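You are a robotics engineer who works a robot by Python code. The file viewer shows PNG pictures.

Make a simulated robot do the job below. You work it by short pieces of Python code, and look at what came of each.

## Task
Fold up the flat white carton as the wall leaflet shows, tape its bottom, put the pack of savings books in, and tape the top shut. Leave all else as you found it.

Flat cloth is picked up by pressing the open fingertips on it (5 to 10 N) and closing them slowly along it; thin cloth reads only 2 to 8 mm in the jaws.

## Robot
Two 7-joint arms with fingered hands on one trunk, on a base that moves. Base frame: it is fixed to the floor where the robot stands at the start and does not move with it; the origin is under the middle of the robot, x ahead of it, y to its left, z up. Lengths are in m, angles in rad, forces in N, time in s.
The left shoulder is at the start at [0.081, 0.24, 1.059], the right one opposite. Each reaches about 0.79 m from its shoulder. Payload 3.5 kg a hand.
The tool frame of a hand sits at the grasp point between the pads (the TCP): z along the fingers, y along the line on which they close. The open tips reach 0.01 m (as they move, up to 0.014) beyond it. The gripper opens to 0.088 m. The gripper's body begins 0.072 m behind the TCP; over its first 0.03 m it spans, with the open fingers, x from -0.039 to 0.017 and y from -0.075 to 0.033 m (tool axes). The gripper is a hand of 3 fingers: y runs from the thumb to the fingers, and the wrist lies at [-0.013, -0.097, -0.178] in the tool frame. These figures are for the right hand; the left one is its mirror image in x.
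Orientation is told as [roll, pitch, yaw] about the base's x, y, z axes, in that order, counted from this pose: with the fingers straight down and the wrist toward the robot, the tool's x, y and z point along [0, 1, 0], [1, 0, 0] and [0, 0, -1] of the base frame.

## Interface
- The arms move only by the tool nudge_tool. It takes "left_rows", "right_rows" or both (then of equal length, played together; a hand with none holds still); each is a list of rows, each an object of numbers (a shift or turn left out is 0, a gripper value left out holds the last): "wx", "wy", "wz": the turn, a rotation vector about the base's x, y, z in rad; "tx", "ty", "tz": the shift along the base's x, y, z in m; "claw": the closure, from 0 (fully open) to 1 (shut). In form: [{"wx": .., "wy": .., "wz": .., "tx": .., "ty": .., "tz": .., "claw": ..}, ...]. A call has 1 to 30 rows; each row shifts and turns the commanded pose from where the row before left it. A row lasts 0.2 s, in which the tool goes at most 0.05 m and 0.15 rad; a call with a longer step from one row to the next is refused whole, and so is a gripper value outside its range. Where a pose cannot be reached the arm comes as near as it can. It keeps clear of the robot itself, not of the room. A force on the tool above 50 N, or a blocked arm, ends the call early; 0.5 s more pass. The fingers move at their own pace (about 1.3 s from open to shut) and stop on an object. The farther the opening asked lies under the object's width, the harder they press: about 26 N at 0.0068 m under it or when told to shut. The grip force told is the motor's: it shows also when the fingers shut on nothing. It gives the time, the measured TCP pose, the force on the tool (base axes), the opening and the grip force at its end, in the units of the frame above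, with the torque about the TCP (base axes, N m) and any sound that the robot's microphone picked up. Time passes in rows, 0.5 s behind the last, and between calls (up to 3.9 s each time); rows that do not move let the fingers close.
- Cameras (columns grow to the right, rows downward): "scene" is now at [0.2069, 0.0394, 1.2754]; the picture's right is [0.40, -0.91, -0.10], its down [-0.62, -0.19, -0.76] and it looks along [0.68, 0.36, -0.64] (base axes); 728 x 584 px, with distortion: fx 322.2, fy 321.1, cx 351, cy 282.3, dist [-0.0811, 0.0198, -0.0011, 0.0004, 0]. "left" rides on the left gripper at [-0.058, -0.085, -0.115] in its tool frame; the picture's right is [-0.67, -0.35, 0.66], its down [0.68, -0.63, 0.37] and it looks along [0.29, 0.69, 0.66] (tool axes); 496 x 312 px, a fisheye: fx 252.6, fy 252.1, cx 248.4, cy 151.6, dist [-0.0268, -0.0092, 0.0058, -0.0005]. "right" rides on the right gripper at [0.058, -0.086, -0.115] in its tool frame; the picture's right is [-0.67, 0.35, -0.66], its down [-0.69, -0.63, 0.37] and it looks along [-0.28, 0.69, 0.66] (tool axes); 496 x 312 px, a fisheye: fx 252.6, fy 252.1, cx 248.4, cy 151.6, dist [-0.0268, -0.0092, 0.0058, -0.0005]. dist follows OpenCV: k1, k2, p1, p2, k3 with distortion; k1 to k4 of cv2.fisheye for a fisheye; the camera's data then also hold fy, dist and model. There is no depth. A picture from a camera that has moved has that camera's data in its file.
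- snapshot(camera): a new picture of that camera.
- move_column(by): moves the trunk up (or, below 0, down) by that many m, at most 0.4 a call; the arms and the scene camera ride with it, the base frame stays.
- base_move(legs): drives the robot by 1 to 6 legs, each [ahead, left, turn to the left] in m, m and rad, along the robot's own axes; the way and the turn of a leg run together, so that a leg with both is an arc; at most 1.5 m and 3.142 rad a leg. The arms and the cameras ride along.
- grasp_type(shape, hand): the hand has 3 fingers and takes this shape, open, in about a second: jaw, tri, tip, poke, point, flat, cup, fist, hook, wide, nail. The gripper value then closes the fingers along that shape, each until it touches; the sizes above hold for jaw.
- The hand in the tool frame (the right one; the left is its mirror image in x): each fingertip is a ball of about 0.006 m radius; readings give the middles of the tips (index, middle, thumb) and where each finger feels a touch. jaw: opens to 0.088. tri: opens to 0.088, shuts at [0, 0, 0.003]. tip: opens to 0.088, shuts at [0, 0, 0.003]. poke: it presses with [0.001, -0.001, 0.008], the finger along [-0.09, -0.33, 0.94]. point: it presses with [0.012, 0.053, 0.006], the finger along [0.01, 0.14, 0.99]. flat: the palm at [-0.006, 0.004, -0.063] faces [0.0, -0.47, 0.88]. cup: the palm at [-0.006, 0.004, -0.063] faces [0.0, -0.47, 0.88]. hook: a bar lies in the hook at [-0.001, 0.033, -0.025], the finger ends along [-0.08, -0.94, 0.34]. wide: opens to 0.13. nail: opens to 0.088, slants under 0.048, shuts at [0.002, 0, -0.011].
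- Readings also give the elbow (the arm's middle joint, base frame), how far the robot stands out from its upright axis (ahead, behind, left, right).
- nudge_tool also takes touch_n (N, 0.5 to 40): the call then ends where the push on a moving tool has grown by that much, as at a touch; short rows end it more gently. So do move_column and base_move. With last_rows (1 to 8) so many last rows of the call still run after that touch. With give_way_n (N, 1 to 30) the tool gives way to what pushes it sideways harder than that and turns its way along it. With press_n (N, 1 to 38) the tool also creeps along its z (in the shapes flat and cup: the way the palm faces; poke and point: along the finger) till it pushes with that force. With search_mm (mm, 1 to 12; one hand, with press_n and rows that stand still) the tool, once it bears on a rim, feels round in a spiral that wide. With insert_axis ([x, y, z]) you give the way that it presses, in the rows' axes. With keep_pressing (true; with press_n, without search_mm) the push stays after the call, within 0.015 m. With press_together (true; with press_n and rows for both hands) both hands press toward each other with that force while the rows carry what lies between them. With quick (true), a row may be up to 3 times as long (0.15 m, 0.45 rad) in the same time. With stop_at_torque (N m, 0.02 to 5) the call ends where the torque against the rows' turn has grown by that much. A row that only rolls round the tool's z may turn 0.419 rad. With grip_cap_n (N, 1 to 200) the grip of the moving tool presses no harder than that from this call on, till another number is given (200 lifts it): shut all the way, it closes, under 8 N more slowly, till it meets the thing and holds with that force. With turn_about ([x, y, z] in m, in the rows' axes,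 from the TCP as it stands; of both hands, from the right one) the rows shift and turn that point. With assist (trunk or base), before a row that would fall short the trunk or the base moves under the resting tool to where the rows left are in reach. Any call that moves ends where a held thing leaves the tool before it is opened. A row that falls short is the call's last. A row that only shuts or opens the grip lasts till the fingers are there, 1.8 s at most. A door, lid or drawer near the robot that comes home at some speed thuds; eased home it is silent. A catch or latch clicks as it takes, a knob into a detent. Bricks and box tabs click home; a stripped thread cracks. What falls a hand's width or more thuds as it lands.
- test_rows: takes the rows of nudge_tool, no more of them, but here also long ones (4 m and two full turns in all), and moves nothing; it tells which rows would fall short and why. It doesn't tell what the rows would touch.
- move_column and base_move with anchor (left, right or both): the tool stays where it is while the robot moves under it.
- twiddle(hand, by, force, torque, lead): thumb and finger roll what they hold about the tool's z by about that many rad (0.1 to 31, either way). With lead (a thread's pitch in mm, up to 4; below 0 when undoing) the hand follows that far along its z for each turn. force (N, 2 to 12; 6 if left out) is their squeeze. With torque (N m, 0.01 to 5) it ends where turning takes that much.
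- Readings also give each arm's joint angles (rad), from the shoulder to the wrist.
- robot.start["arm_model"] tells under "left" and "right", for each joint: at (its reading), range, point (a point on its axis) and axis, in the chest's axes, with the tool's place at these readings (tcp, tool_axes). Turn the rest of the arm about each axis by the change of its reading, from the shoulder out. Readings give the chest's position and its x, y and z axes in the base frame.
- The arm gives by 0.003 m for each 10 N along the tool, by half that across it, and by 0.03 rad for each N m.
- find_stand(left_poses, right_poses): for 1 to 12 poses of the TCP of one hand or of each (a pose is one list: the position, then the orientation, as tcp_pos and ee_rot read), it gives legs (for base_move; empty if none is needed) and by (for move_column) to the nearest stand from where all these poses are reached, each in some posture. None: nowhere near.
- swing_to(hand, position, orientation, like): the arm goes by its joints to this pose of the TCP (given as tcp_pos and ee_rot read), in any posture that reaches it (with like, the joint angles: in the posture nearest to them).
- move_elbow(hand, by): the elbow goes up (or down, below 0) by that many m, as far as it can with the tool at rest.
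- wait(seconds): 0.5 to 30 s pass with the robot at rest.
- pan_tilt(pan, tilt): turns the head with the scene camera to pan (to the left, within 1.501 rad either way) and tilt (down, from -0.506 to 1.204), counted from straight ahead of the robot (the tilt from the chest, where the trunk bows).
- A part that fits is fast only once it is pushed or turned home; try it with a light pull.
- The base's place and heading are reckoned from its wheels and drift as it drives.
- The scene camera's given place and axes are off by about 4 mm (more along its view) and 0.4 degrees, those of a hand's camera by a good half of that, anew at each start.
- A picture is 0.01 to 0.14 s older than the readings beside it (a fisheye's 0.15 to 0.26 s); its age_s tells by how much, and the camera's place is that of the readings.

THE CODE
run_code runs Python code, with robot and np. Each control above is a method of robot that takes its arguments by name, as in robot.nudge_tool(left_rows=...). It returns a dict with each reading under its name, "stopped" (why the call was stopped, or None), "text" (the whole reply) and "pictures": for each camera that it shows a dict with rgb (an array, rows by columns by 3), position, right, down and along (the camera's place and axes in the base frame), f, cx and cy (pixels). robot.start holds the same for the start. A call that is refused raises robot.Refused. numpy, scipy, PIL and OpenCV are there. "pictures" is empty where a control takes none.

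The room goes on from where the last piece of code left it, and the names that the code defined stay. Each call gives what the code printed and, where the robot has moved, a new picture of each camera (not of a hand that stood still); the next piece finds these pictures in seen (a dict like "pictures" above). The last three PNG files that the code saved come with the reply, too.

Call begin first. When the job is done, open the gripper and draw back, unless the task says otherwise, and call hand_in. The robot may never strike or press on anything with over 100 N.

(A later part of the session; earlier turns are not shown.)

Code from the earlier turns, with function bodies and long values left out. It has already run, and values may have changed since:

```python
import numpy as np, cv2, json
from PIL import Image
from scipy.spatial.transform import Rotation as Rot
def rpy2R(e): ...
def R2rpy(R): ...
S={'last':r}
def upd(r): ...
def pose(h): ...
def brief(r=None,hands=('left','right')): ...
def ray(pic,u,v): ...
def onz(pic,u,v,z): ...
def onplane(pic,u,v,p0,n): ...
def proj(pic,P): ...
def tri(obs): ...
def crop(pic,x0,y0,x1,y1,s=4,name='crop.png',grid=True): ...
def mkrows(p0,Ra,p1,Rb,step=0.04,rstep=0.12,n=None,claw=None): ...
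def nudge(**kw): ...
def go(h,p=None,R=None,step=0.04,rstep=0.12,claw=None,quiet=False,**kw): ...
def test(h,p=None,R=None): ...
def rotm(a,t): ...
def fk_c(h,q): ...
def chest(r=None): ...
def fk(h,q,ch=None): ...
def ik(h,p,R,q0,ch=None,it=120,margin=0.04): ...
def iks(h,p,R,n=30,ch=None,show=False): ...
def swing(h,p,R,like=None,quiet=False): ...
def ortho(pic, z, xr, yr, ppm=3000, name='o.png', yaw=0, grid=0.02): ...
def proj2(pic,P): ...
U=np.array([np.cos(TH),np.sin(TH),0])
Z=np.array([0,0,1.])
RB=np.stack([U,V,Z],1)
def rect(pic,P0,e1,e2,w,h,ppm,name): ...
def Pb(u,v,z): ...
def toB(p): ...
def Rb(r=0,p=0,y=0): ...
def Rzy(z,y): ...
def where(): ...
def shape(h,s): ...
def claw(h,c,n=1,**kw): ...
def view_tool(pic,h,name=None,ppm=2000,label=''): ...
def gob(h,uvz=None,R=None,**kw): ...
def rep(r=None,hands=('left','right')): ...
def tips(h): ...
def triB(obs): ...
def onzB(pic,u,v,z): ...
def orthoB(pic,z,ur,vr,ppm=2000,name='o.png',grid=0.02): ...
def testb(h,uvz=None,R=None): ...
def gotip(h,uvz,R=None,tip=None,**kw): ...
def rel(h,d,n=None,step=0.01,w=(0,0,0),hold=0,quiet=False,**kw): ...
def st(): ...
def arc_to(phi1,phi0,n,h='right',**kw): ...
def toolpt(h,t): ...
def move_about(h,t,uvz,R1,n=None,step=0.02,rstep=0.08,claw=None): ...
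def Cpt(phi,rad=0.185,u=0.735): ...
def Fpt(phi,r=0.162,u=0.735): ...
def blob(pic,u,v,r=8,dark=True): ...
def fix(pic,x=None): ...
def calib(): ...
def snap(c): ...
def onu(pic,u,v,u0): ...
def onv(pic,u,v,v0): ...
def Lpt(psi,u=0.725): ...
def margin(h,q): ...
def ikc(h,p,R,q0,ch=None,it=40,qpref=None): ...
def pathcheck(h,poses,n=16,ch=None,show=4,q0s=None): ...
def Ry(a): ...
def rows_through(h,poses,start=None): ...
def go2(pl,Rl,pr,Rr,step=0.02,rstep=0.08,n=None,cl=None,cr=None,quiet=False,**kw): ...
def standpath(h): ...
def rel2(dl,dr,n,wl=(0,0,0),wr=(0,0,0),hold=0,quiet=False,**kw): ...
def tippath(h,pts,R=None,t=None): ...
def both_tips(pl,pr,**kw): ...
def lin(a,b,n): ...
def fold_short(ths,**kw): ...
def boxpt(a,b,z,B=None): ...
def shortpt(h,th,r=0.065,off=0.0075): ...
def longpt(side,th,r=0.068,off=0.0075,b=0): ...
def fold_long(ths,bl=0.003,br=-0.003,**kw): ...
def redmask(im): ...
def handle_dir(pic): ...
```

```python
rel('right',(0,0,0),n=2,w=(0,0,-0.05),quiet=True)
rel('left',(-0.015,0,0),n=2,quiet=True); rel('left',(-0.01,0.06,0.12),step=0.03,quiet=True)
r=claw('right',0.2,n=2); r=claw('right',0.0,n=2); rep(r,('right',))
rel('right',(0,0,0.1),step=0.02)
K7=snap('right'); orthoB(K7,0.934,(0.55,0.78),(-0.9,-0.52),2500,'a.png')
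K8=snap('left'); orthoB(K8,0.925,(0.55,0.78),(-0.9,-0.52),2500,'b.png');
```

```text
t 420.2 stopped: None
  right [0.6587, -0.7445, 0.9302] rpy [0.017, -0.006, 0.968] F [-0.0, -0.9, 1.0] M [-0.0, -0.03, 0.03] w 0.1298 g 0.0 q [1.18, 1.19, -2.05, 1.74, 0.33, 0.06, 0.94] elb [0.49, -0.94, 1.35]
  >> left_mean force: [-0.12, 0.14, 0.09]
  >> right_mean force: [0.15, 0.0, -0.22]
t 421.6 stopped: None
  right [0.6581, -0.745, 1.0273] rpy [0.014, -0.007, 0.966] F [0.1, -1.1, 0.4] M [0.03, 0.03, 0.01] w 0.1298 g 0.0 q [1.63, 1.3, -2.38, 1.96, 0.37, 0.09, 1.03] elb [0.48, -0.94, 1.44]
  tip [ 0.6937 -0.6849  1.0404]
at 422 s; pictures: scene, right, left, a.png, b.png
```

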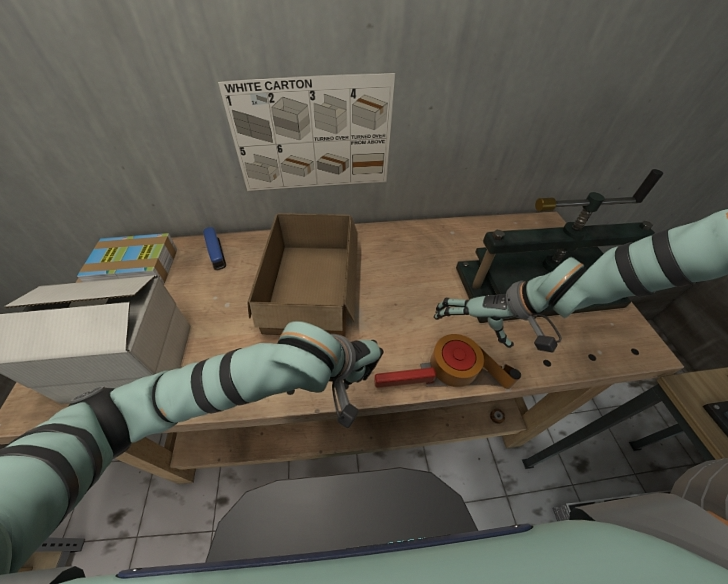

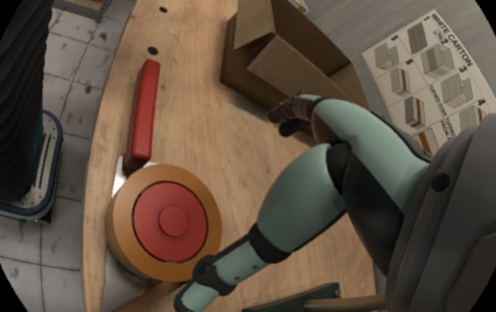

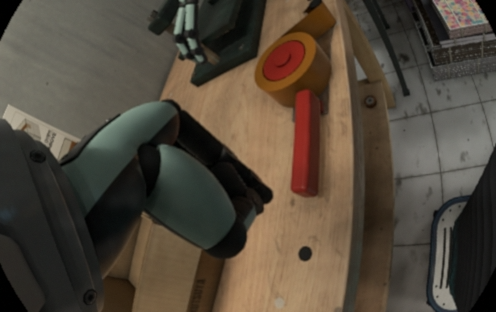

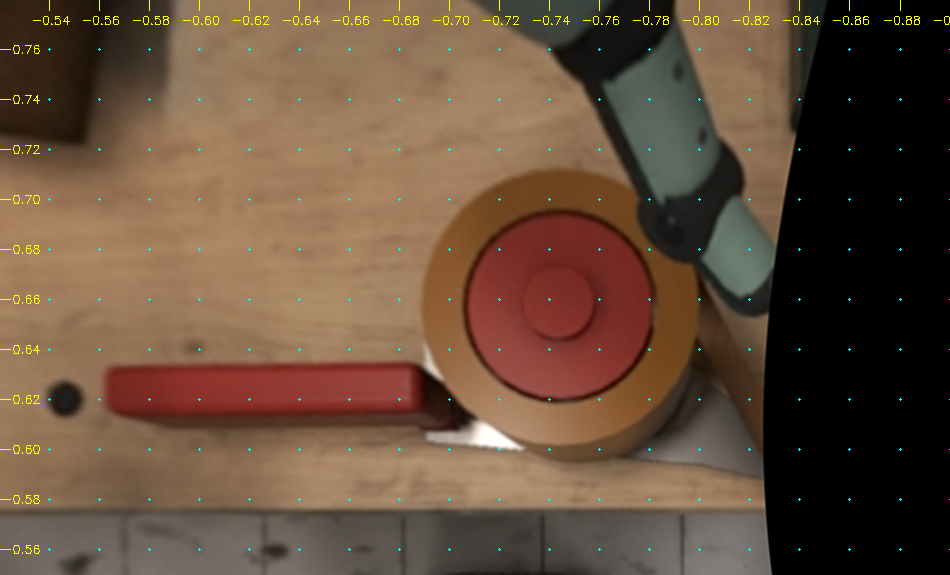

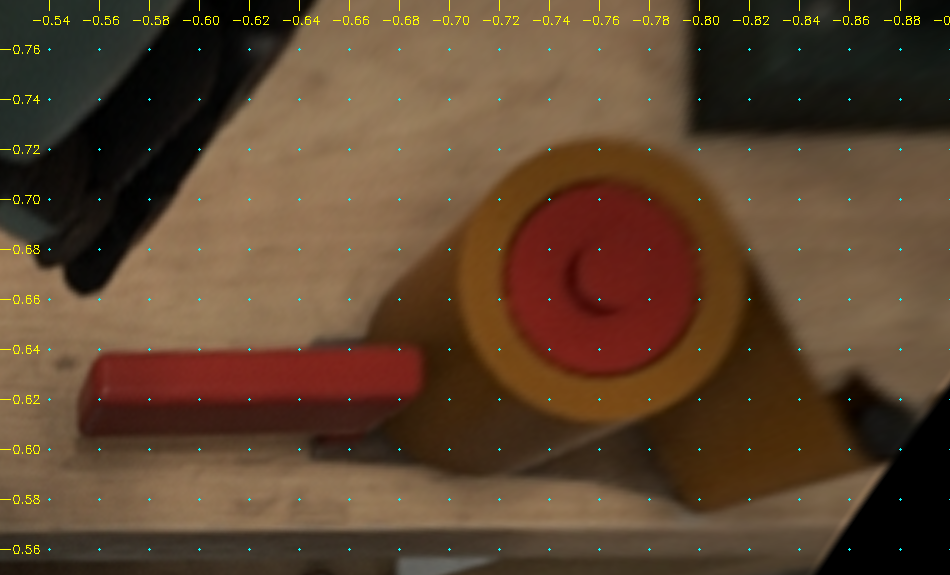

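```python
rel('left',(0.0,0.08,0.02),step=0.03,quiet=True)
shape('right','jaw')
gob('right',(0.627,-0.668,1.0),Rb(0,0,0),claw=0.45)
K9=snap('right'); orthoB(K9,0.925,(0.55,0.78),(-0.8,-0.52),2500,'a.png');
```

```text
t 426.5 stopped: None
  right [0.6261, -0.6673, 0.9991] rpy [0.001, -0.008, 0.007] F [-0.1, -0.4, -0.6] M [-0.01, -0.01, 0.03] w 0.0489 g 0.1 q [1.05, 1.12, -1.71, 2.3, 0.67, -1.45, 2.24] elb [0.5, -0.93, 1.31]
at 427 s; pictures: scene, right, left, a.png
```

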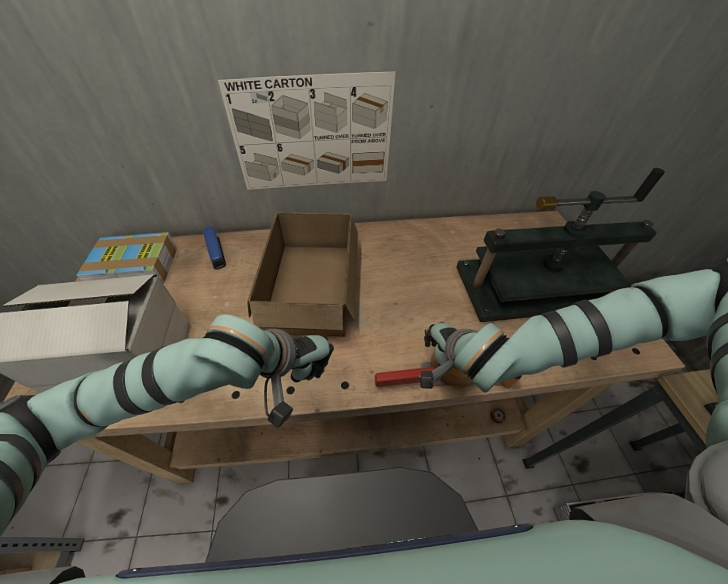

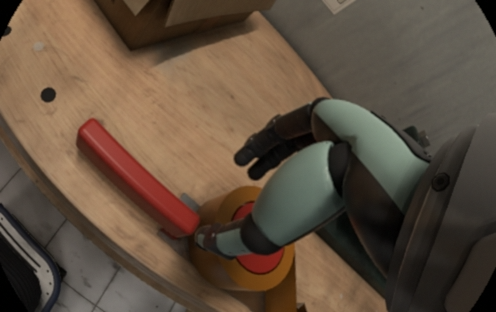

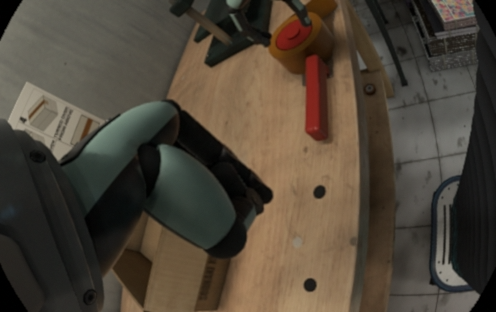

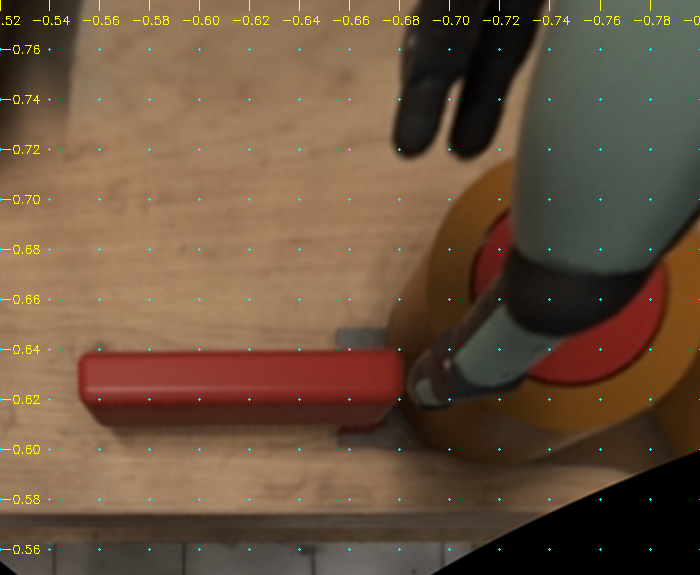

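```python
gob('right',(0.629,-0.663,0.935),Rb(0,0,0),step=0.02)
gob('right',(0.629,-0.663,0.908),Rb(0,0,0),step=0.005,touch_n=3)
r=claw('right',1.0,n=3); rep(r,('right',)); print(r['right_fingertips'])
K4=snap('right')
for i in range(4):
    r=rel('right',(0,0,0.005),n=2,hold=2,quiet=True); print(np.round(toB(r['right_force']),1),np.round(toB(r['right_moment']),2),r['right_width'],r['right_fingertips'])
r=upd(robot.wait(seconds=2)); rep(r,('right',))
K5=snap('right'); Image.fromarray(np.hstack([K4['rgb'],K5['rgb']])).resize((1488,468)).save('a.png')
```

```text
t 427.8 stopped: None
  right [0.6286, -0.6627, 0.9369] rpy [0.002, 0.005, -0.003] F [0.4, -0.9, 0.2] M [0.0, 0.0, 0.03] w 0.0489 g 0.1 q [0.94, 0.99, -1.74, 2.11, 0.53, -1.37, 2.26] elb [0.5, -0.92, 1.27]
t 429.5 stopped: None
  right [0.6304, -0.6634, 0.9088] rpy [-0.006, 0.005, -0.003] F [1.0, -0.7, -0.8] M [0.04, 0.01, 0.0] w 0.0489 g 0.1 q [0.91, 0.94, -1.77, 2.02, 0.47, -1.33, 2.27] elb [0.51, -0.91, 1.26]
t 431.5 stopped: None
  right [0.6294, -0.6631, 0.908] rpy [-0.008, 0.004, -0.004] F [0.1, 0.4, 0.2] M [0.04, -0.02, -0.01] w 0.0148 g 26.1 q [0.91, 0.94, -1.76, 2.02, 0.47, -1.33, 2.27] elb [0.5, -0.91, 1.25]
  >> left_mean force: [-0.03, 0.04, -0.05]
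  >> right_mean force: [0.1, 0.05, -0.04]
  >> right_touch: [[0.0047, 0.0102, 0.0032], [-0.0092, 0.0097, 0.0028], [-0.0004, -0.0121, 0.0015]]
[[0.0043, 0.0129, 0.0033], [-0.0085, 0.0136, 0.0036], [0.0001, -0.0154, 0.0018]]
[ 0.4 -0.2 -1.7] [ 0.01  0.04 -0.02] 0.0145 [[0.0043, 0.0129, 0.0033], [-0.0085, 0.0136, 0.0036], [0.0001, -0.0154, 0.0018]]
[ 0.7  0.2 -2.7] [0.02 0.12 0.03] 0.0144 [[0.0043, 0.0129, 0.0033], [-0.0085, 0.0136, 0.0036], [0.0001, -0.0154, 0.0018]]
[ 0.2 -0.2 -2.2] [0.03 0.09 0.05] 0.0139 [[0.0043, 0.0129, 0.0033], [-0.0099, 0.0141, 0.0033], [0.0001, -0.0154, 0.0018]]
[-0.3 -0.9 -3.7] [0.02 0.11 0.01] 0.0138 [[0.0043, 0.0129, 0.0033], [-0.0091, 0.0139, 0.0047], [0.0001, -0.0154, 0.0018]]
t 437.2 stopped: None
  right [0.6315, -0.6629, 0.928] rpy [-0.006, 0.003, -0.004] F [-0.7, -0.2, -3.1] M [0.08, 0.14, 0.04] w 0.0137 g 26.0 q [0.93, 0.97, -1.74, 2.08, 0.51, -1.36, 2.25] elb [0.5, -0.91, 1.27]
  >> left_mean force: [-0.12, 0.03, 0.09]
  >> right_mean force: [0.28, 0.16, -2.99]
  >> right_touch: [[0.0043, 0.0117, 0.0034], [-0.0098, 0.0105, 0.0039], [0.0001, -0.0105, 0.0023]]
at 437 s; pictures: scene, right, a.png
```

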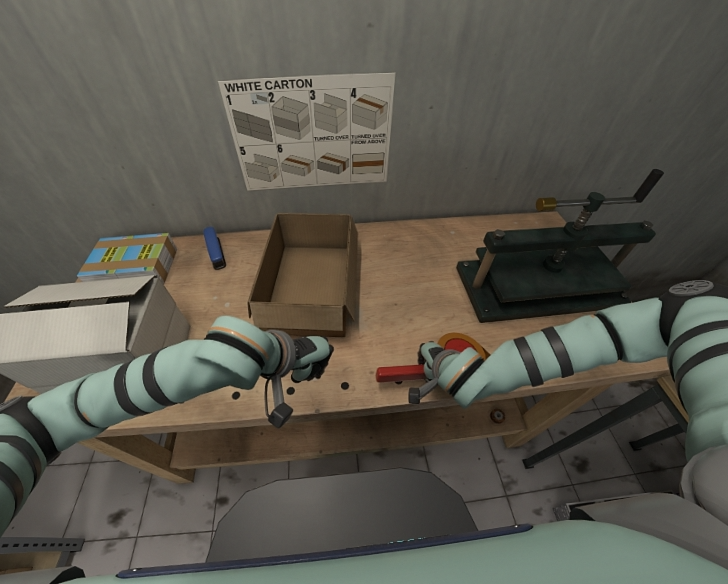

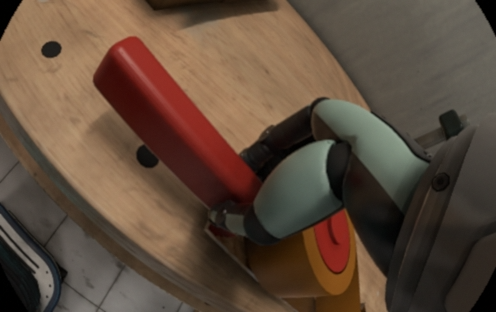

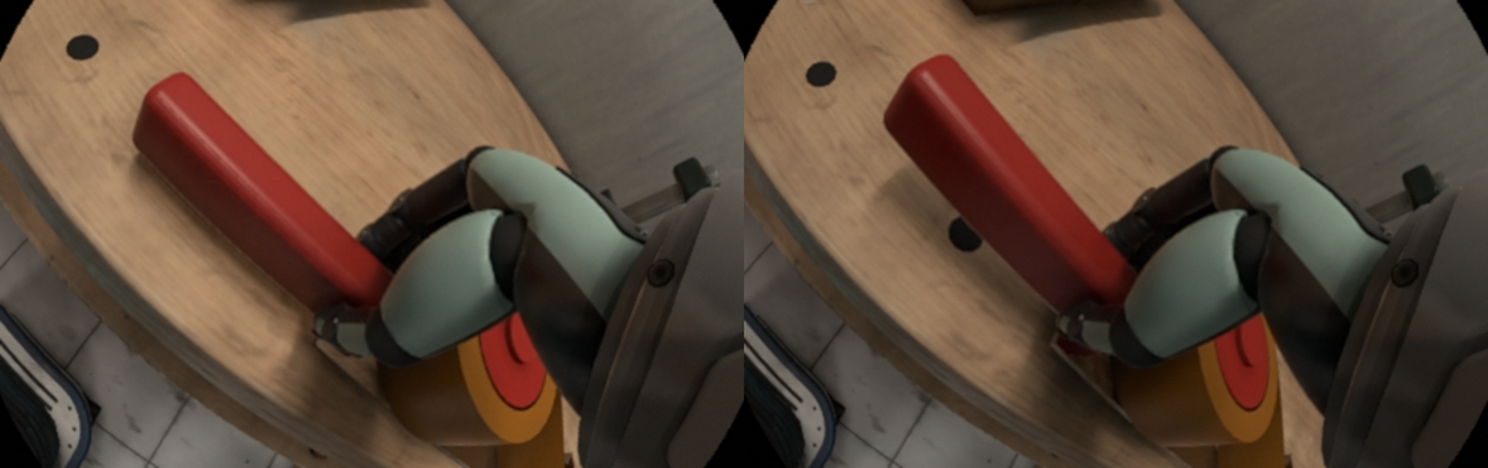

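```python
rel('right',(0,0,-0.020),n=8,touch_n=6)
r=claw('right',0.45,n=2); rel('right',(0,0,0.09),step=0.02)
# gun frame: origin roller centre, gx along handle, gy leading side, gz hub side
GP=np.array([0.120,-0.044,0.0]); GA=np.radians(42)
def grip_in_gun(a=GA):
    z=-np.array([np.cos(a),np.sin(a),0]); y=np.array([0,0,1.]); return np.stack([np.cross(y,z),y,z],1)
def gun_use(lam,yaw=0):   # bench-frame axes of the gun, travel toward -v
    gx=np.array([0,-np.sin(lam),np.cos(lam)]); gy=np.array([0,-np.cos(lam),-np.sin(lam)]); return rotm([0,0,1],yaw)@np.stack([gx,gy,np.cross(gx,gy)],1)
def gun_stand(az):  # handle azimuth: 0 toward robot, pi/2 to the right
    h=np.array([-np.cos(az),-np.sin(az),0]); s=np.radians(24)
    gx=np.cos(s)*h-np.sin(s)*Z; gy=np.sin(s)*h+np.cos(s)*Z; return np.stack([gx,gy,np.cross(gx,gy)],1)
ROLLC=np.array([0.1035,-0.060,0])
def tcp_from_gun(G,roller): return Pb(*(np.array(roller)+G@GP)), RB@G@grip_in_gun()
def interp(A,B,n):
    w=Rot.from_matrix(B[1]@A[1].T).as_rotvec(); return [(A[0]+(B[0]-A[0])*i/n,Rot.from_rotvec(w*i/n).as_matrix()@A[1]) for i in range(1,n+1)]
c0,C0=chest()
for az in (0,0.5,1.0,1.57):
    G=gun_stand(az); roller=np.array([0.74 if az<1 else 0.68,-0.66,0.933])-G@ROLLC
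    A_=tcp_from_gun(G,roller); A2=(A_[0]+np.array([0,0,0.15]),A_[1])
    B_=tcp_from_gun(gun_use(0),(0.72,-0.55,1.1))
    print('az',az,'rot',round(np.linalg.norm(Rot.from_matrix(B_[1]@A_[1].T).as_rotvec()),2)); pathcheck('right',[A_]+interp(A_,A2,3)+interp(A2,B_,14),n=16,show=2)
# taping run, robot 0.42 further left
ch=(c0+Pb(0,0.42,0),C0)
for dz in (0,-0.089):
    run=[tcp_from_gun(gun_use(np.radians(l)),(0.737,v,z+dz)) for l,v,z in [(0,0.168,1.02),(0,0.168,1.07),(10,0.15,1.085),(20,0.08,1.085),(30,0.0,1.085),(40,-0.06,1.085),(52,-0.105,1.085),(62,-0.118,1.07),(62,-0.118,1.02),(45,-0.125,1.0)]]
    print('dz',dz); pathcheck('right',run,n=16,ch=ch,show=3)
```

```text
t 439.1 stopped: None
  right [0.6313, -0.6628, 0.9089] rpy [-0.007, -0.001, -0.003] F [-0.5, -0.2, -0.4] M [-0.0, -0.01, 0.02] w 0.0136 g 26.0 q [0.89, 0.94, -1.75, 2.02, 0.46, -1.33, 2.25] elb [0.5, -0.91, 1.25]
  >> right_touch: [[0.0033, 0.0096, 0.0027], [-0.0102, 0.01, 0.0033], [0.0014, -0.0118, 0.0022]]
  tip [ 0.6442 -0.6586  0.9056]
t 442.1 stopped: None
  right [0.6292, -0.6636, 0.9978] rpy [-0.004, 0.001, -0.004] F [-0.2, -0.3, -0.3] M [0.01, -0.0, 0.0] w 0.0477 g 0.1 q [1.04, 1.09, -1.7, 2.28, 0.69, -1.46, 2.24] elb [0.5, -0.93, 1.31]
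  tip [ 0.6593 -0.6586  0.994 ]
az 0 rot 2.35
right 18 / 18 m 0.26 [0.22, 0.85, -0.95, 1.65, 1.18, 0.26, -1.93] -> [0.57, 0.23, -0.23, 2.13, 1.21, -1.94, 1.65] elb [ 0.36 -0.92  1.15] [ 0.48 -0.75  1.12]
right 18 / 18 m 0.24 [0.04, 0.68, -0.63, 1.65, -0.66, 0.12, -0.23] -> [0.71, 0.61, -0.5, 2.13, 1.23, -1.57, 1.82] elb [ 0.32 -0.89  1.11] [ 0.51 -0.85  1.19]
az 0.5 rot 2.58
right 18 / 18 m 0.33 [0.1, 0.37, -0.05, 1.32, 2.14, -1.37, -2.63] -> [0.59, 0.31, -0.28, 2.13, 1.22, -1.87, 1.68] elb [ 0.34 -0.82  1.08] [ 0.49 -0.77  1.13]
right 18 / 18 m 0.32 [0.59, 0.97, -1.36, 1.34, 0.02, 0.8, -0.93] -> [0.7, 0.6, -0.49, 2.13, 1.23, -1.58, 1.82] elb [ 0.44 -0.93  1.21] [ 0.51 -0.84  1.19]
az 1.0 rot 2.83
right 18 / 18 m 0.31 [0.77, 0.93, -1.6, 1.1, -0.42, 1.42, -1.05] -> [0.74, 0.67, -0.55, 2.14, 1.22, -1.51, 1.85] elb [ 0.48 -0.91  1.23] [ 0.51 -0.86  1.2 ]
right 15 / 18 m 0.04 [0.29, 0.64, -0.43, 1.08, -1.6, 1.79, -0.71] -> [0.31, 0.24, -0.12, 2.19, -2.82, 1.5, 2.95] elb [ 0.4  -0.88  1.13] [ 0.41 -0.77  1.09]
az 1.57 rot 3.14
right none
dz 0
right 10 / 10 m 0.44 [1.46, 0.04, -1.43, 1.24, 0.84, -0.97, 2.41] -> [0.52, 1.02, -1.0, 1.71, 0.41, 0.38, 1.95] elb [ 0.59 -0.19  1.32] [ 0.43 -0.52  1.22]
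right 10 / 10 m 0.30 [1.1, -0.1, -0.97, 1.23, 0.65, -1.19, 2.01] -> [0.68, 1.08, -1.24, 1.71, 0.78, 0.49, 1.61] elb [ 0.55 -0.19  1.22] [ 0.45 -0.53  1.25]
right 10 / 10 m 0.19 [2.18, -0.21, -2.35, 1.22, 0.63, -0.34, -2.73] -> [1.02, 1.1, -1.71, 1.72, -1.63, -0.77, -1.44] elb [ 0.52 -0.09  1.46] [ 0.5  -0.51  1.3 ]
dz -0.089
right 10 / 10 m 0.24 [0.98, -0.16, -1.05, 1.04, 0.45, -0.93, 1.96] -> [0.56, 0.87, -1.2, 1.4, 0.44, 0.65, 1.72] elb [ 0.52 -0.18  1.19] [ 0.45 -0.49  1.19]
right 2 / 10 m 0.09 [1.6, -0.11, -1.94, 1.04, -2.77, 0.63, -0.61] -> [1.71, -0.04, -1.88, 1.17, -2.68, 0.68, -0.67] elb [ 0.57 -0.15  1.33] [ 0.58 -0.16  1.37]
at 442 s; pictures: scene, right
```

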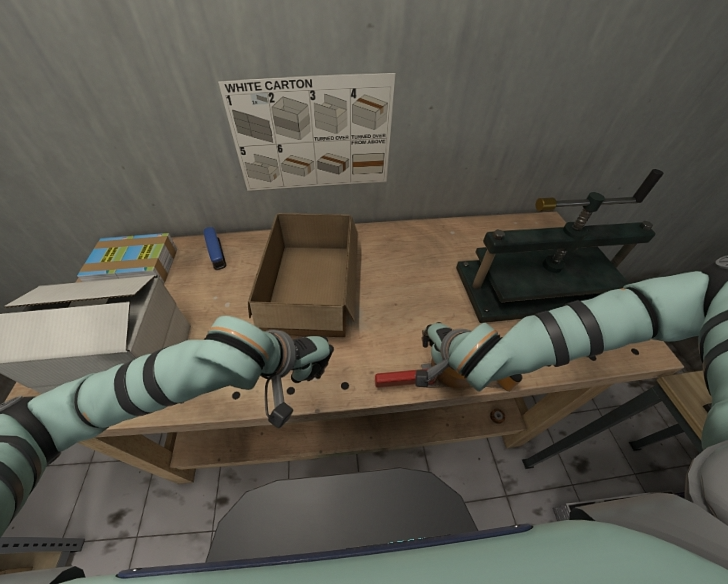

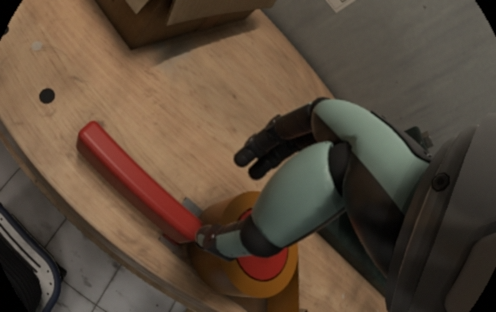

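```python
shape('right','wide')
gob('right',(0.66,-0.745,1.0),Rb(0,0,0.97))
K9=snap('right'); orthoB(K9,0.934,(0.55,0.78),(-0.88,-0.52),2500,'a.png');
p0,Ra=pose('right')
path=[(Pb(0.66,-0.745,0.92),Ra)]+interp((Pb(0.66,-0.745,0.925),Ra),(Pb(0.665,-0.70,0.925),Rb(0,0,2.54)),12)+[(Pb(0.70,-0.735,0.925),Rb(0,0,2.54)),(Pb(0.70,-0.735,1.0),Rb(0,0,2.54))]
print(robot.test_rows(right_rows=rows_through('right',path))['text'])
```

```text
t 445.4 stopped: None
  right [0.6611, -0.7454, 1.0006] rpy [0.004, 0.001, 0.97] F [-0.1, -0.6, 0.7] M [-0.0, -0.02, 0.0] w 0.1297 g 0.0 q [1.5, 1.27, -2.29, 1.9, 0.38, 0.07, 1.0] elb [0.49, -0.94, 1.41]
every row is in reach
right fingertips at the last pose, as now bent (base frame): [[0.719, -0.616, 1.012], [0.725, -0.603, 1.011], [0.846, -0.677, 1.013]]
at 445 s; pictures: scene, right, a.png
```

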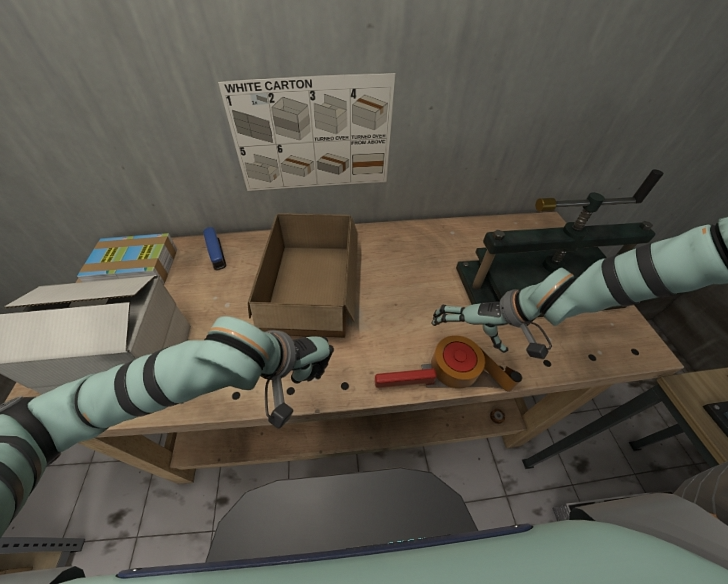

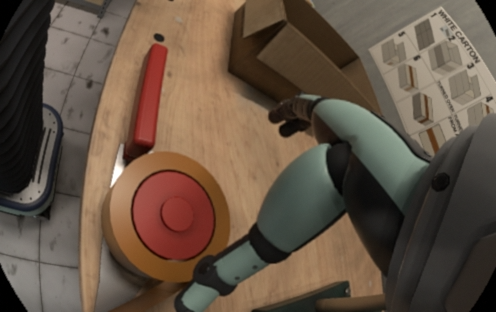

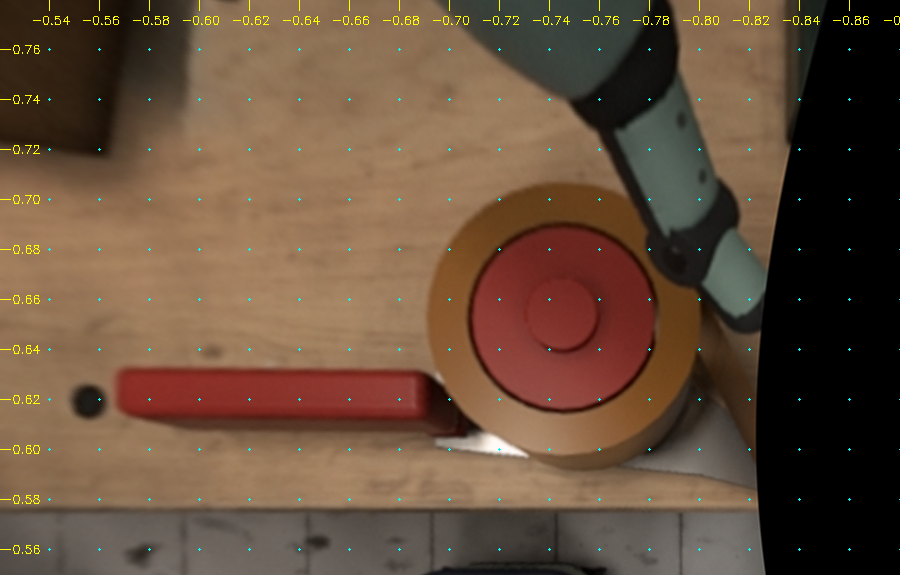

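```python
gob('left',(0.60,-0.30,1.12),Rb(0,0,-0.5))
def wide_grab(c,yaw):
    R=Rb(0,0,yaw); yv=toB(R[:,1]); c=np.array([c[0],c[1],0])-0.002*yv
    gob('right',(c[0],c[1],0.94),R,step=0.02)
    gob('right',(c[0],c[1],0.915),R,step=0.003,touch_n=3)
    rel('right',(0,0,0.0015),n=1,quiet=True)
    for c_ in (0.1,0.22,0.35): r=claw('right',c_,n=2)
    r=claw('right',0.5,n=2); rep(r,('right',))
wide_grab((0.653,-0.7455),0.97)
z=toB(pose('right')[0])[2]
rel('right',(0,0,0.005),n=2,quiet=True)
gob('right',(0.665,-0.705,z+0.005),step=0.01)
gob('right',(0.668,-0.705,z+0.005),Rb(0,0,2.53),rstep=0.08)
gob('right',(0.70,-0.735,z+0.005),step=0.01)
rel('right',(0,0,-0.004),n=3,touch_n=5)
claw('right',0.2,n=2); claw('right',0.0,n=2); rel('right',(0,0,0.09),step=0.02)
K9=snap('scene'); orthoB(K9,0.934,(0.48,0.9),(-0.9,-0.5),2200,'a.png');
```

```text
t 447.0 stopped: None
  left [0.6002, -0.2979, 1.1194] rpy [-0.008, -0.005, -0.502] F [0.2, 0.4, -0.5] M [0.02, -0.03, 0.03] w 0.0 g 0.0 q [0.22, 0.66, -0.27, 2.51, 1.38, -2.05, 1.09] elb [0.38, -0.06, 1.13]
t 448.2 stopped: None
  right [0.651, -0.7433, 0.9408] rpy [0.001, 0.001, 0.97] F [0.5, 0.7, -0.5] M [0.01, -0.01, -0.05] w 0.1297 g 0.2 q [1.2, 1.23, -2.05, 1.8, 0.35, 0.02, 0.93] elb [0.49, -0.95, 1.35]
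t 450.4 stopped: None
  right [0.6515, -0.7487, 0.9152] rpy [-0.005, -0.001, 0.973] F [-0.5, -0.6, 1.8] M [-0.04, 0.06, 0.03] w 0.1297 g 0.0 q [1.1, 1.19, -1.99, 1.71, 0.32, 0.05, 0.89] elb [0.49, -0.95, 1.33]
  >> right_touch: [-, -, [-0.0016, -0.048, -0.0207]]
t 453.9 stopped: None
  right [0.6515, -0.7484, 0.9163] rpy [-0.003, -0.005, 0.974] F [0.6, 1.3, 3.8] M [0.07, -0.07, 0.0] w 0.119 g 4.7 q [1.1, 1.19, -1.99, 1.72, 0.32, 0.04, 0.89] elb [0.49, -0.95, 1.33]
  >> left_mean force: [0.03, -0.07, -0.15]
  >> right_mean force: [0.32, 1.27, 3.13]
  >> right_touch: [[0.005, 0.0565, -0.0162], -, [-0.0016, -0.0483, -0.0182]]
t 456.3 stopped: None
  right [0.6659, -0.7041, 0.9228] rpy [-0.004, -0.006, 0.975] F [1.1, 0.3, 0.6] M [0.06, -0.07, 0.01] w 0.1062 g 12.9 q [1.15, 1.11, -1.98, 1.75, 0.38, -0.06, 0.95] elb [0.51, -0.93, 1.33]
  >> right_touch: [[0.0054, 0.0532, -0.0115], [-0.0088, 0.0519, -0.0007], [-0.0009, -0.053, -0.0114]]
t 460.8 stopped: None
  right [0.6679, -0.7045, 0.9213] rpy [0.002, 0.004, 2.521] F [0.6, 0.9, 7.4] M [0.09, -0.0, -0.18] w 0.1034 g 26.3 q [1.35, 0.69, -2.22, 1.15, -0.77, 1.24, 0.33] elb [0.58, -0.82, 1.32]
  >> right_touch: [[0.0046, 0.0521, -0.011], [-0.0089, 0.0516, -0.0001], [0.0013, -0.0529, -0.011]]
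t 462.2 stopped: None
  right [0.6997, -0.7332, 0.9236] rpy [0.004, -0.002, 2.529] F [-1.1, 1.6, 6.0] M [0.09, 0.11, 0.11] w 0.1016 g 26.2 q [1.3, 0.63, -2.22, 0.88, -0.8, 1.46, 0.14] elb [0.58, -0.81, 1.3]
  >> right_touch: [[0.0047, 0.051, -0.0091], [-0.0096, 0.0511, -0.0002], [-0.0007, -0.0532, -0.0117]]
t 463.4 stopped: stopped in row 3 (right hand): the force on the tool changed by as much as was asked; the commanded pose now lies on the row's line, as far along as the tool got
  right [0.7009, -0.7344, 0.9234] rpy [0.002, -0.006, 2.536] F [-1.2, 0.7, 3.7] M [0.12, 0.08, 0.11] w 0.1017 g 25.9 q [1.3, 0.63, -2.22, 0.87, -0.81, 1.47, 0.14] elb [0.58, -0.81, 1.3]
  >> right_touch: [[0.0041, 0.0512, -0.01], [-0.0094, 0.0513, 0.0007], [0.0, -0.0545, -0.0115]]
  >> stopped in row 3 (right hand): the force on the tool changed by as much as was asked; the commanded pose now lies on the row's line, as far along as the tool got
  tip [ 0.6534 -0.7075  0.9242]
t 467.7 stopped: None
  right [0.6992, -0.7348, 1.0125] rpy [0.0, 0.003, 2.527] F [-0.2, -0.4, -0.2] M [0.02, 0.01, -0.02] w 0.1292 g 0.1 q [1.5, 0.84, -2.17, 1.21, -0.89, 1.46, 0.3] elb [0.57, -0.85, 1.38]
  tip [ 0.6381 -0.6994  1.0244]
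at 468 s; pictures: scene, right, left, a.png
```

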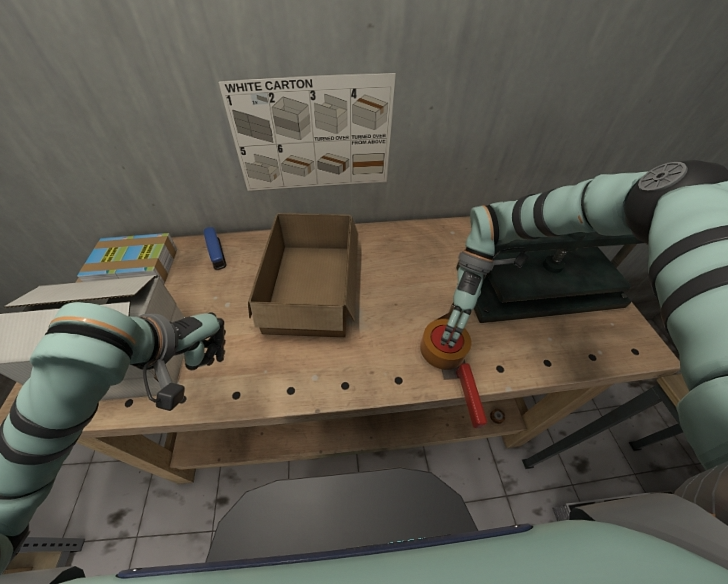

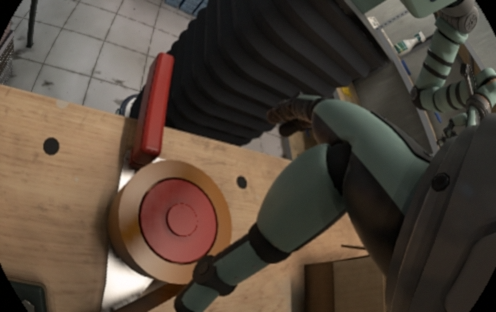

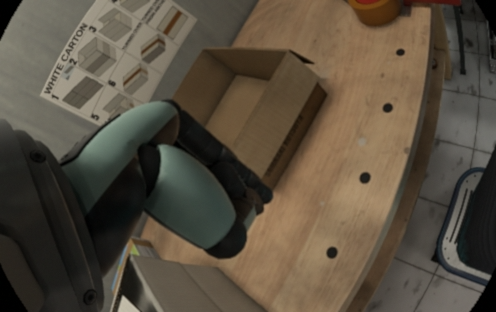

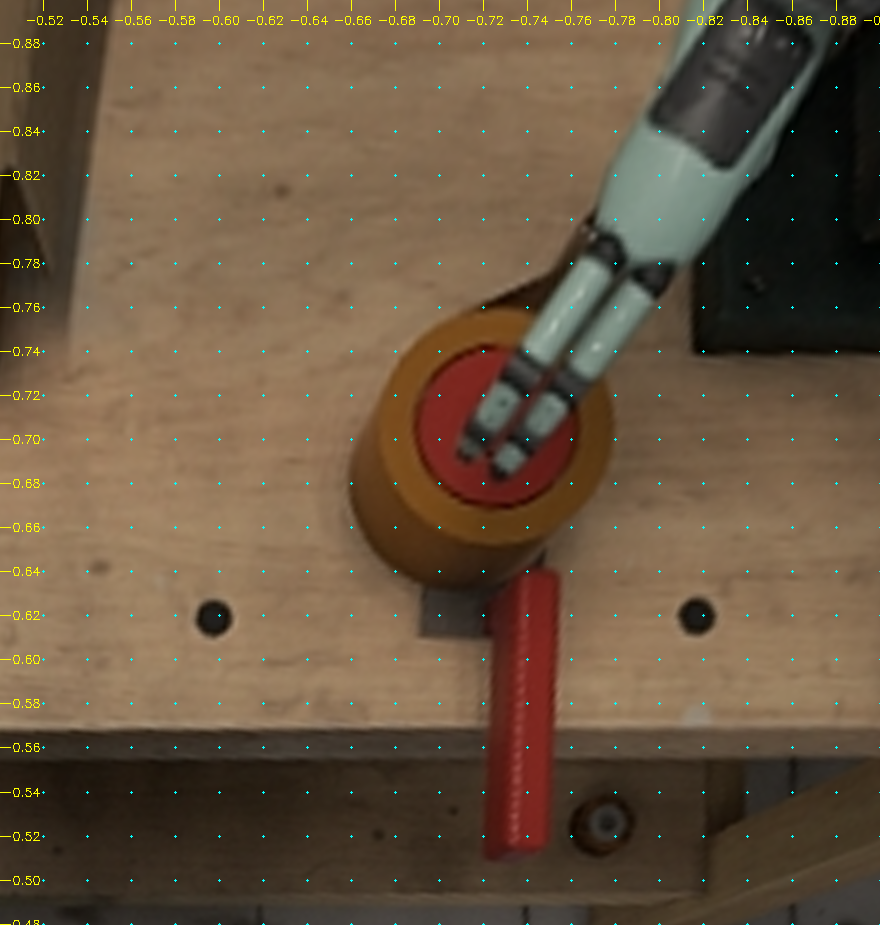

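```python
K10=seen['right']
orthoB(K10,0.925,(0.48,0.85),(-0.86,-0.62),2500,'a.png')
print(triB([(K10,165,55),(K9,480.5,423)]))
Rh=Rzy([0,1,0],[0,0,-1])
def Rx(a): return Rot.from_rotvec(U*a).as_matrix()
hv=-0.752
poses=[(Pb(0.545,hv-0.05,0.909),Rh),(Pb(0.545,hv,0.909),Rh)]+[(Pb(0.545,hv+0.082-(0.082*np.cos(a)-0.029*np.sin(a)),0.88+0.082*np.sin(a)+0.029*np.cos(a)),Rx(-a)@Rh) for a in np.linspace(0,np.pi/2,8)[1:]]+[(Pb(0.63,hv+0.11,0.91),Rx(-np.pi/2)@Rh)]
print(np.round(RB.T@poses[-1][1],2))
out=pathcheck('right',poses,n=30)
```

```text
([0.5148, -0.7492, 0.923], [0.0087, 0.0087])
[[ 1. -0.  0.]
 [ 0. -1.  0.]
 [-0. -0. -1.]]
right 10 / 10 m 0.27 [0.39, 1.22, -1.35, 1.28, -0.68, 1.11, -2.72] -> [1.35, 0.41, -2.07, 1.58, -2.34, 1.69, -0.49] elb [ 0.38 -0.98  1.25] [ 0.6  -0.74  1.3 ]
right 10 / 10 m 0.11 [0.12, 1.12, -0.84, 1.27, -1.13, 1.27, -2.54] -> [1.27, 0.45, -1.96, 1.59, -2.48, 1.82, -0.58] elb [ 0.33 -0.97  1.21] [ 0.59 -0.76  1.28]
right 10 / 10 m 0.09 [-0.06, 0.91, -0.36, 1.26, -1.65, 1.55, -2.49] -> [1.27, 0.45, -1.96, 1.59, -2.48, 1.82, -0.58] elb [ 0.29 -0.94  1.16] [ 0.59 -0.76  1.28]
right 10 / 10 m 0.04 [0.89, 1.14, -2.23, 1.28, -2.5, -1.11, 0.57] -> [1.43, 0.36, -2.18, 1.58, -2.19, 1.56, -0.42] elb [ 0.46 -0.95  1.28] [ 0.6  -0.72  1.32]
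at 468 s; pictures: a.png
```

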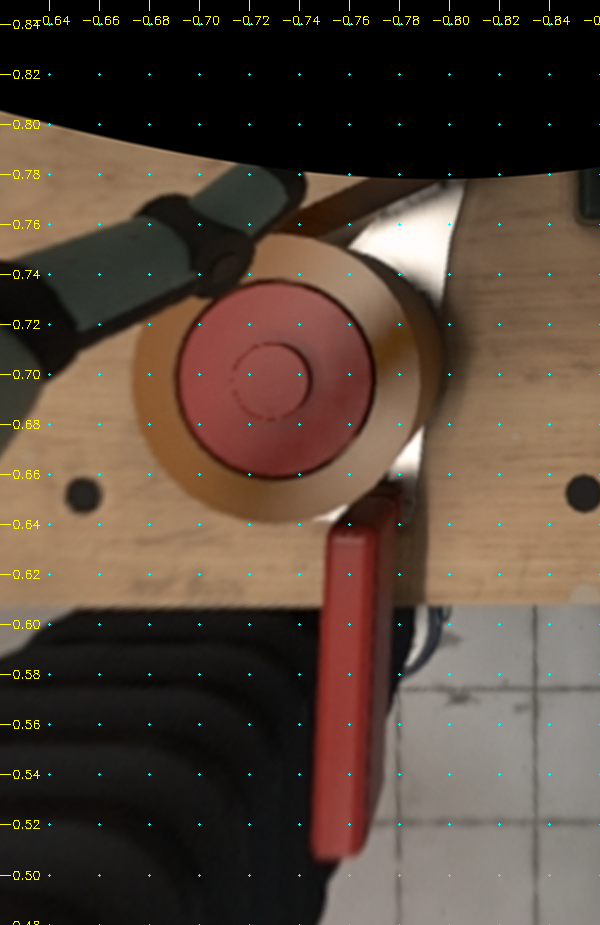

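```python
shape('right','jaw')
gob('right',(0.56,-0.78,1.10))
Rh=Rot.from_rotvec(Z*-0.05).as_matrix()@Rzy([0,1,0],[0,0,-1])
p=Pb(0.52,-0.82,1.08); q,e=ikc('right',p,Rh,out[0][2][0]); print(q,e)
swing('right',p,Rh,q)
testb('right',(0.542,-0.82,0.909),Rh)
```

```text
t 470.1 stopped: None
  right [0.5588, -0.7783, 1.098] rpy [-0.005, 0.006, 2.526] F [-0.5, 1.0, 0.4] M [0.03, 0.03, 0.0] w 0.0801 g 0.1 q [1.7, 1.42, -2.18, 1.97, -1.15, 1.35, 0.59] elb [0.46, -0.95, 1.46]
[ 0.37646249  1.78505076 -1.24175642  1.86752591 -0.56495323  1.07009505
 -2.56689371] 4.200765774506409e-05
code92:5: UserWarning: Gimbal lock detected. Setting third angle to zero since it is not possible to uniquely determine all angles.
  swing('right',p,Rh,q)
t 473.6 stopped: None
  right p [0.6136, -0.752, 1.0799] rpy [-1.508, 1.57, -3.01] F [0.4, 0.2, 0.0] M [0.02, 0.0, -0.02] w 0.0801 g 0.0 jaw
  q [0.424, 1.792, -1.309, 1.871, -0.548, 1.066, -2.59]
every row is in reach
at 474 s; pictures: scene, right
```

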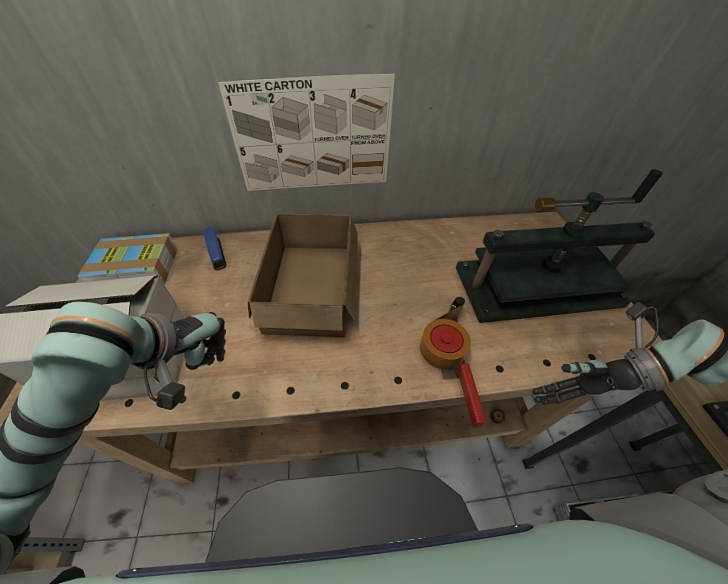

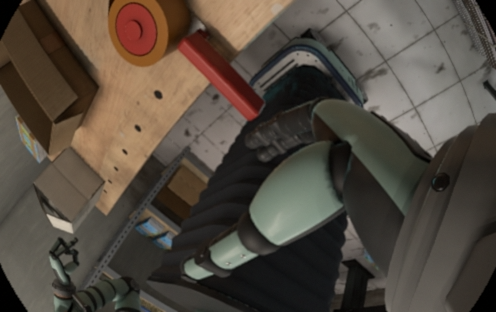

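```python
import warnings; warnings.filterwarnings('ignore')
gob('right',(0.540,-0.81,0.909),Rh,claw=0.35,step=0.03)
Image.fromarray(snap('right')['rgb']).save('a.png')
gob('right',(0.541,-0.7575,0.909),Rh,step=0.005,touch_n=3)
r=claw('right',1.0,n=3); rep(r,('right',)); print(r['right_fingertips'])
```

```text
t 478.3 stopped: None
  right [0.5392, -0.8098, 0.9102] rpy [0.806, 1.567, -0.812] F [-0.6, 0.2, 0.3] M [-0.01, 0.0, -0.01] w 0.0552 g 0.0 q [0.3, 1.23, -1.26, 1.3, -0.7, 1.09, -2.7] elb [0.36, -0.98, 1.25]
t 480.9 stopped: None
  right [0.5416, -0.7576, 0.9088] rpy [0.717, 1.568, -0.905] F [-0.4, 0.2, -0.2] M [0.01, -0.01, -0.03] w 0.0552 g 0.0 q [0.34, 1.23, -1.31, 1.46, -0.67, 0.9, -2.56] elb [0.37, -0.98, 1.25]
t 483.2 stopped: None
  right [0.5419, -0.7575, 0.909] rpy [-1.534, 1.566, 3.129] F [-0.2, 0.3, -0.6] M [-0.01, 0.0, -0.03] w 0.0248 g 26.0 q [0.34, 1.23, -1.31, 1.46, -0.67, 0.9, -2.56] elb [0.37, -0.98, 1.25]
  >> left_mean force: [0.19, -0.02, 0.0]
  >> right_mean force: [0.02, -0.08, 0.01]
  >> right_touch: [[0.0041, 0.0153, 0.0027], [-0.0093, 0.0161, 0.0028], [-0.0001, -0.0184, 0.0022]]
[[0.0038, 0.0189, 0.003], [-0.0091, 0.0206, 0.0023], [0.0001, -0.0213, 0.0023]]
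at 483 s; pictures: scene, right, a.png
```

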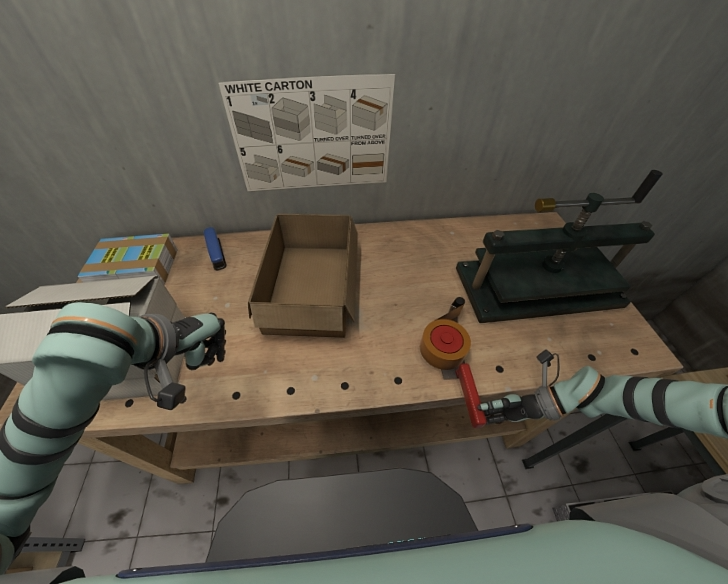

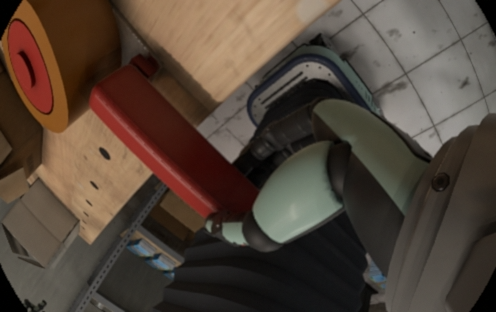

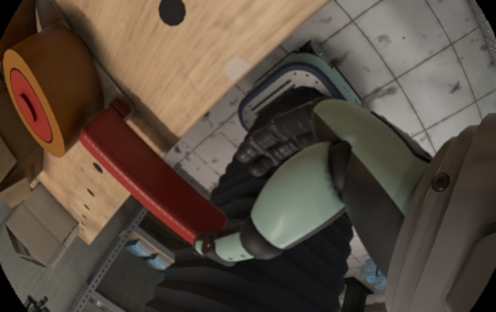

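```python
ax=RB@rotm([0,0,1],-0.05)@np.array([1.,0,0]); lat=np.cross(Z,ax)
pH,RH=pose('right'); piv=pH+lat*0.083; piv[2]=0.882
def rollpose(a):
    M=rotm(ax,-a); return piv+M@(pH-piv), M@RH
def roll_to(a0,a1,n,**kw):
    r=nudge(right_rows=rows_through('right',[rollpose(a) for a in np.radians(np.linspace(a0,a1,n+1)[1:])]),**kw); rep(r,('right',)); print(r['right_fingertips']); return r
roll_to(0,20,5); roll_to(20,45,6)
```

```text
t 484.6 stopped: None
  right [0.5426, -0.7433, 0.9362] rpy [-0.004, 1.224, -1.632] F [-0.4, 0.3, -1.6] M [0.09, -0.01, -0.01] w 0.024 g 26.2 q [0.74, 1.41, -1.72, 1.89, -1.09, 0.4, -1.71] elb [0.4, -0.99, 1.33]
  >> right_touch: [[0.004, 0.0175, 0.0027], [-0.009, 0.0163, 0.0026], [0.0011, -0.0176, 0.0021]]
[[0.0041, 0.0201, 0.0032], [-0.0097, 0.0194, 0.0032], [0.0011, -0.0209, 0.0023]]
t 486.3 stopped: None
  right [0.5443, -0.7166, 0.9604] rpy [-0.008, 0.784, -1.625] F [0.7, 0.0, -1.5] M [0.07, 0.05, -0.08] w 0.0243 g 25.8 q [1.21, 1.3, -2.06, 2.2, -2.38, 0.78, -0.35] elb [0.48, -0.96, 1.36]
  >> right_touch: [[0.0043, 0.0171, 0.0028], [-0.0102, 0.0167, 0.003], [-0.0005, -0.017, 0.0018]]
[[0.0041, 0.0201, 0.0032], [-0.0104, 0.0202, 0.0036], [-0.001, -0.0212, 0.0024]]
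at 486 s; pictures: scene, right
```

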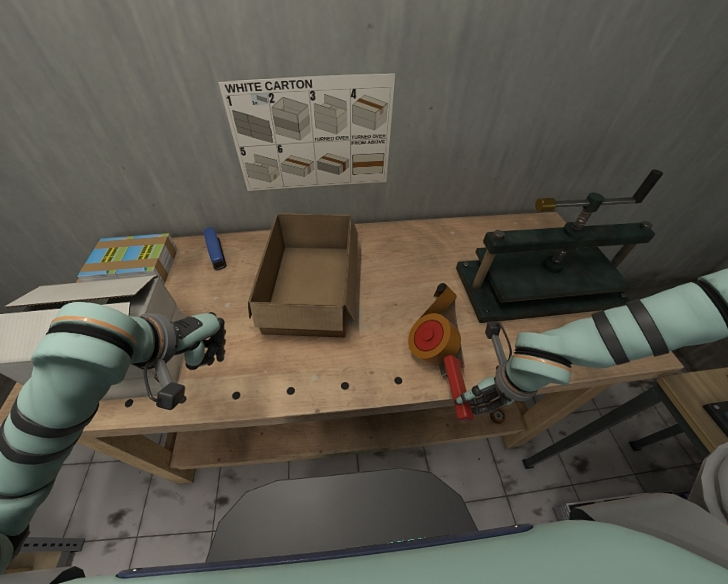

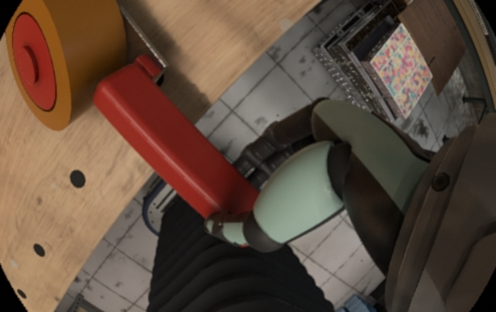

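```python
roll_to(45,70,6); roll_to(70,90,5)
```

```text
t 488.0 stopped: None
  right [0.5477, -0.6747, 0.9684] rpy [-0.01, 0.346, -1.629] F [-1.6, -1.0, 0.1] M [-0.03, 0.05, -0.1] w 0.0239 g 26.3 q [1.4, 0.88, -2.08, 2.22, -2.46, 1.41, -0.15] elb [0.57, -0.86, 1.36]
  >> right_touch: [[0.0039, 0.0168, 0.0028], [-0.0101, 0.0172, 0.0033], [-0.0017, -0.0167, 0.0024]]
[[0.004, 0.0182, 0.0036], [-0.0104, 0.0202, 0.0036], [-0.0023, -0.0217, 0.0019]]
t 489.4 stopped: None
  right [0.5462, -0.6467, 0.9658] rpy [0.005, -0.006, -1.62] F [0.3, 0.3, 0.8] M [-0.13, -0.04, 0.01] w 0.0232 g 25.4 q [1.48, 0.48, -2.1, 2.02, -2.31, 1.75, -0.16] elb [0.6, -0.75, 1.34]
  >> right_touch: [[0.0043, 0.0152, 0.0029], [-0.0097, 0.0167, 0.0031], [-0.0022, -0.0177, 0.0015]]
[[0.004, 0.0182, 0.0036], [-0.0097, 0.0191, 0.004], [-0.0023, -0.0217, 0.0019]]
at 489 s; pictures: scene, right
```

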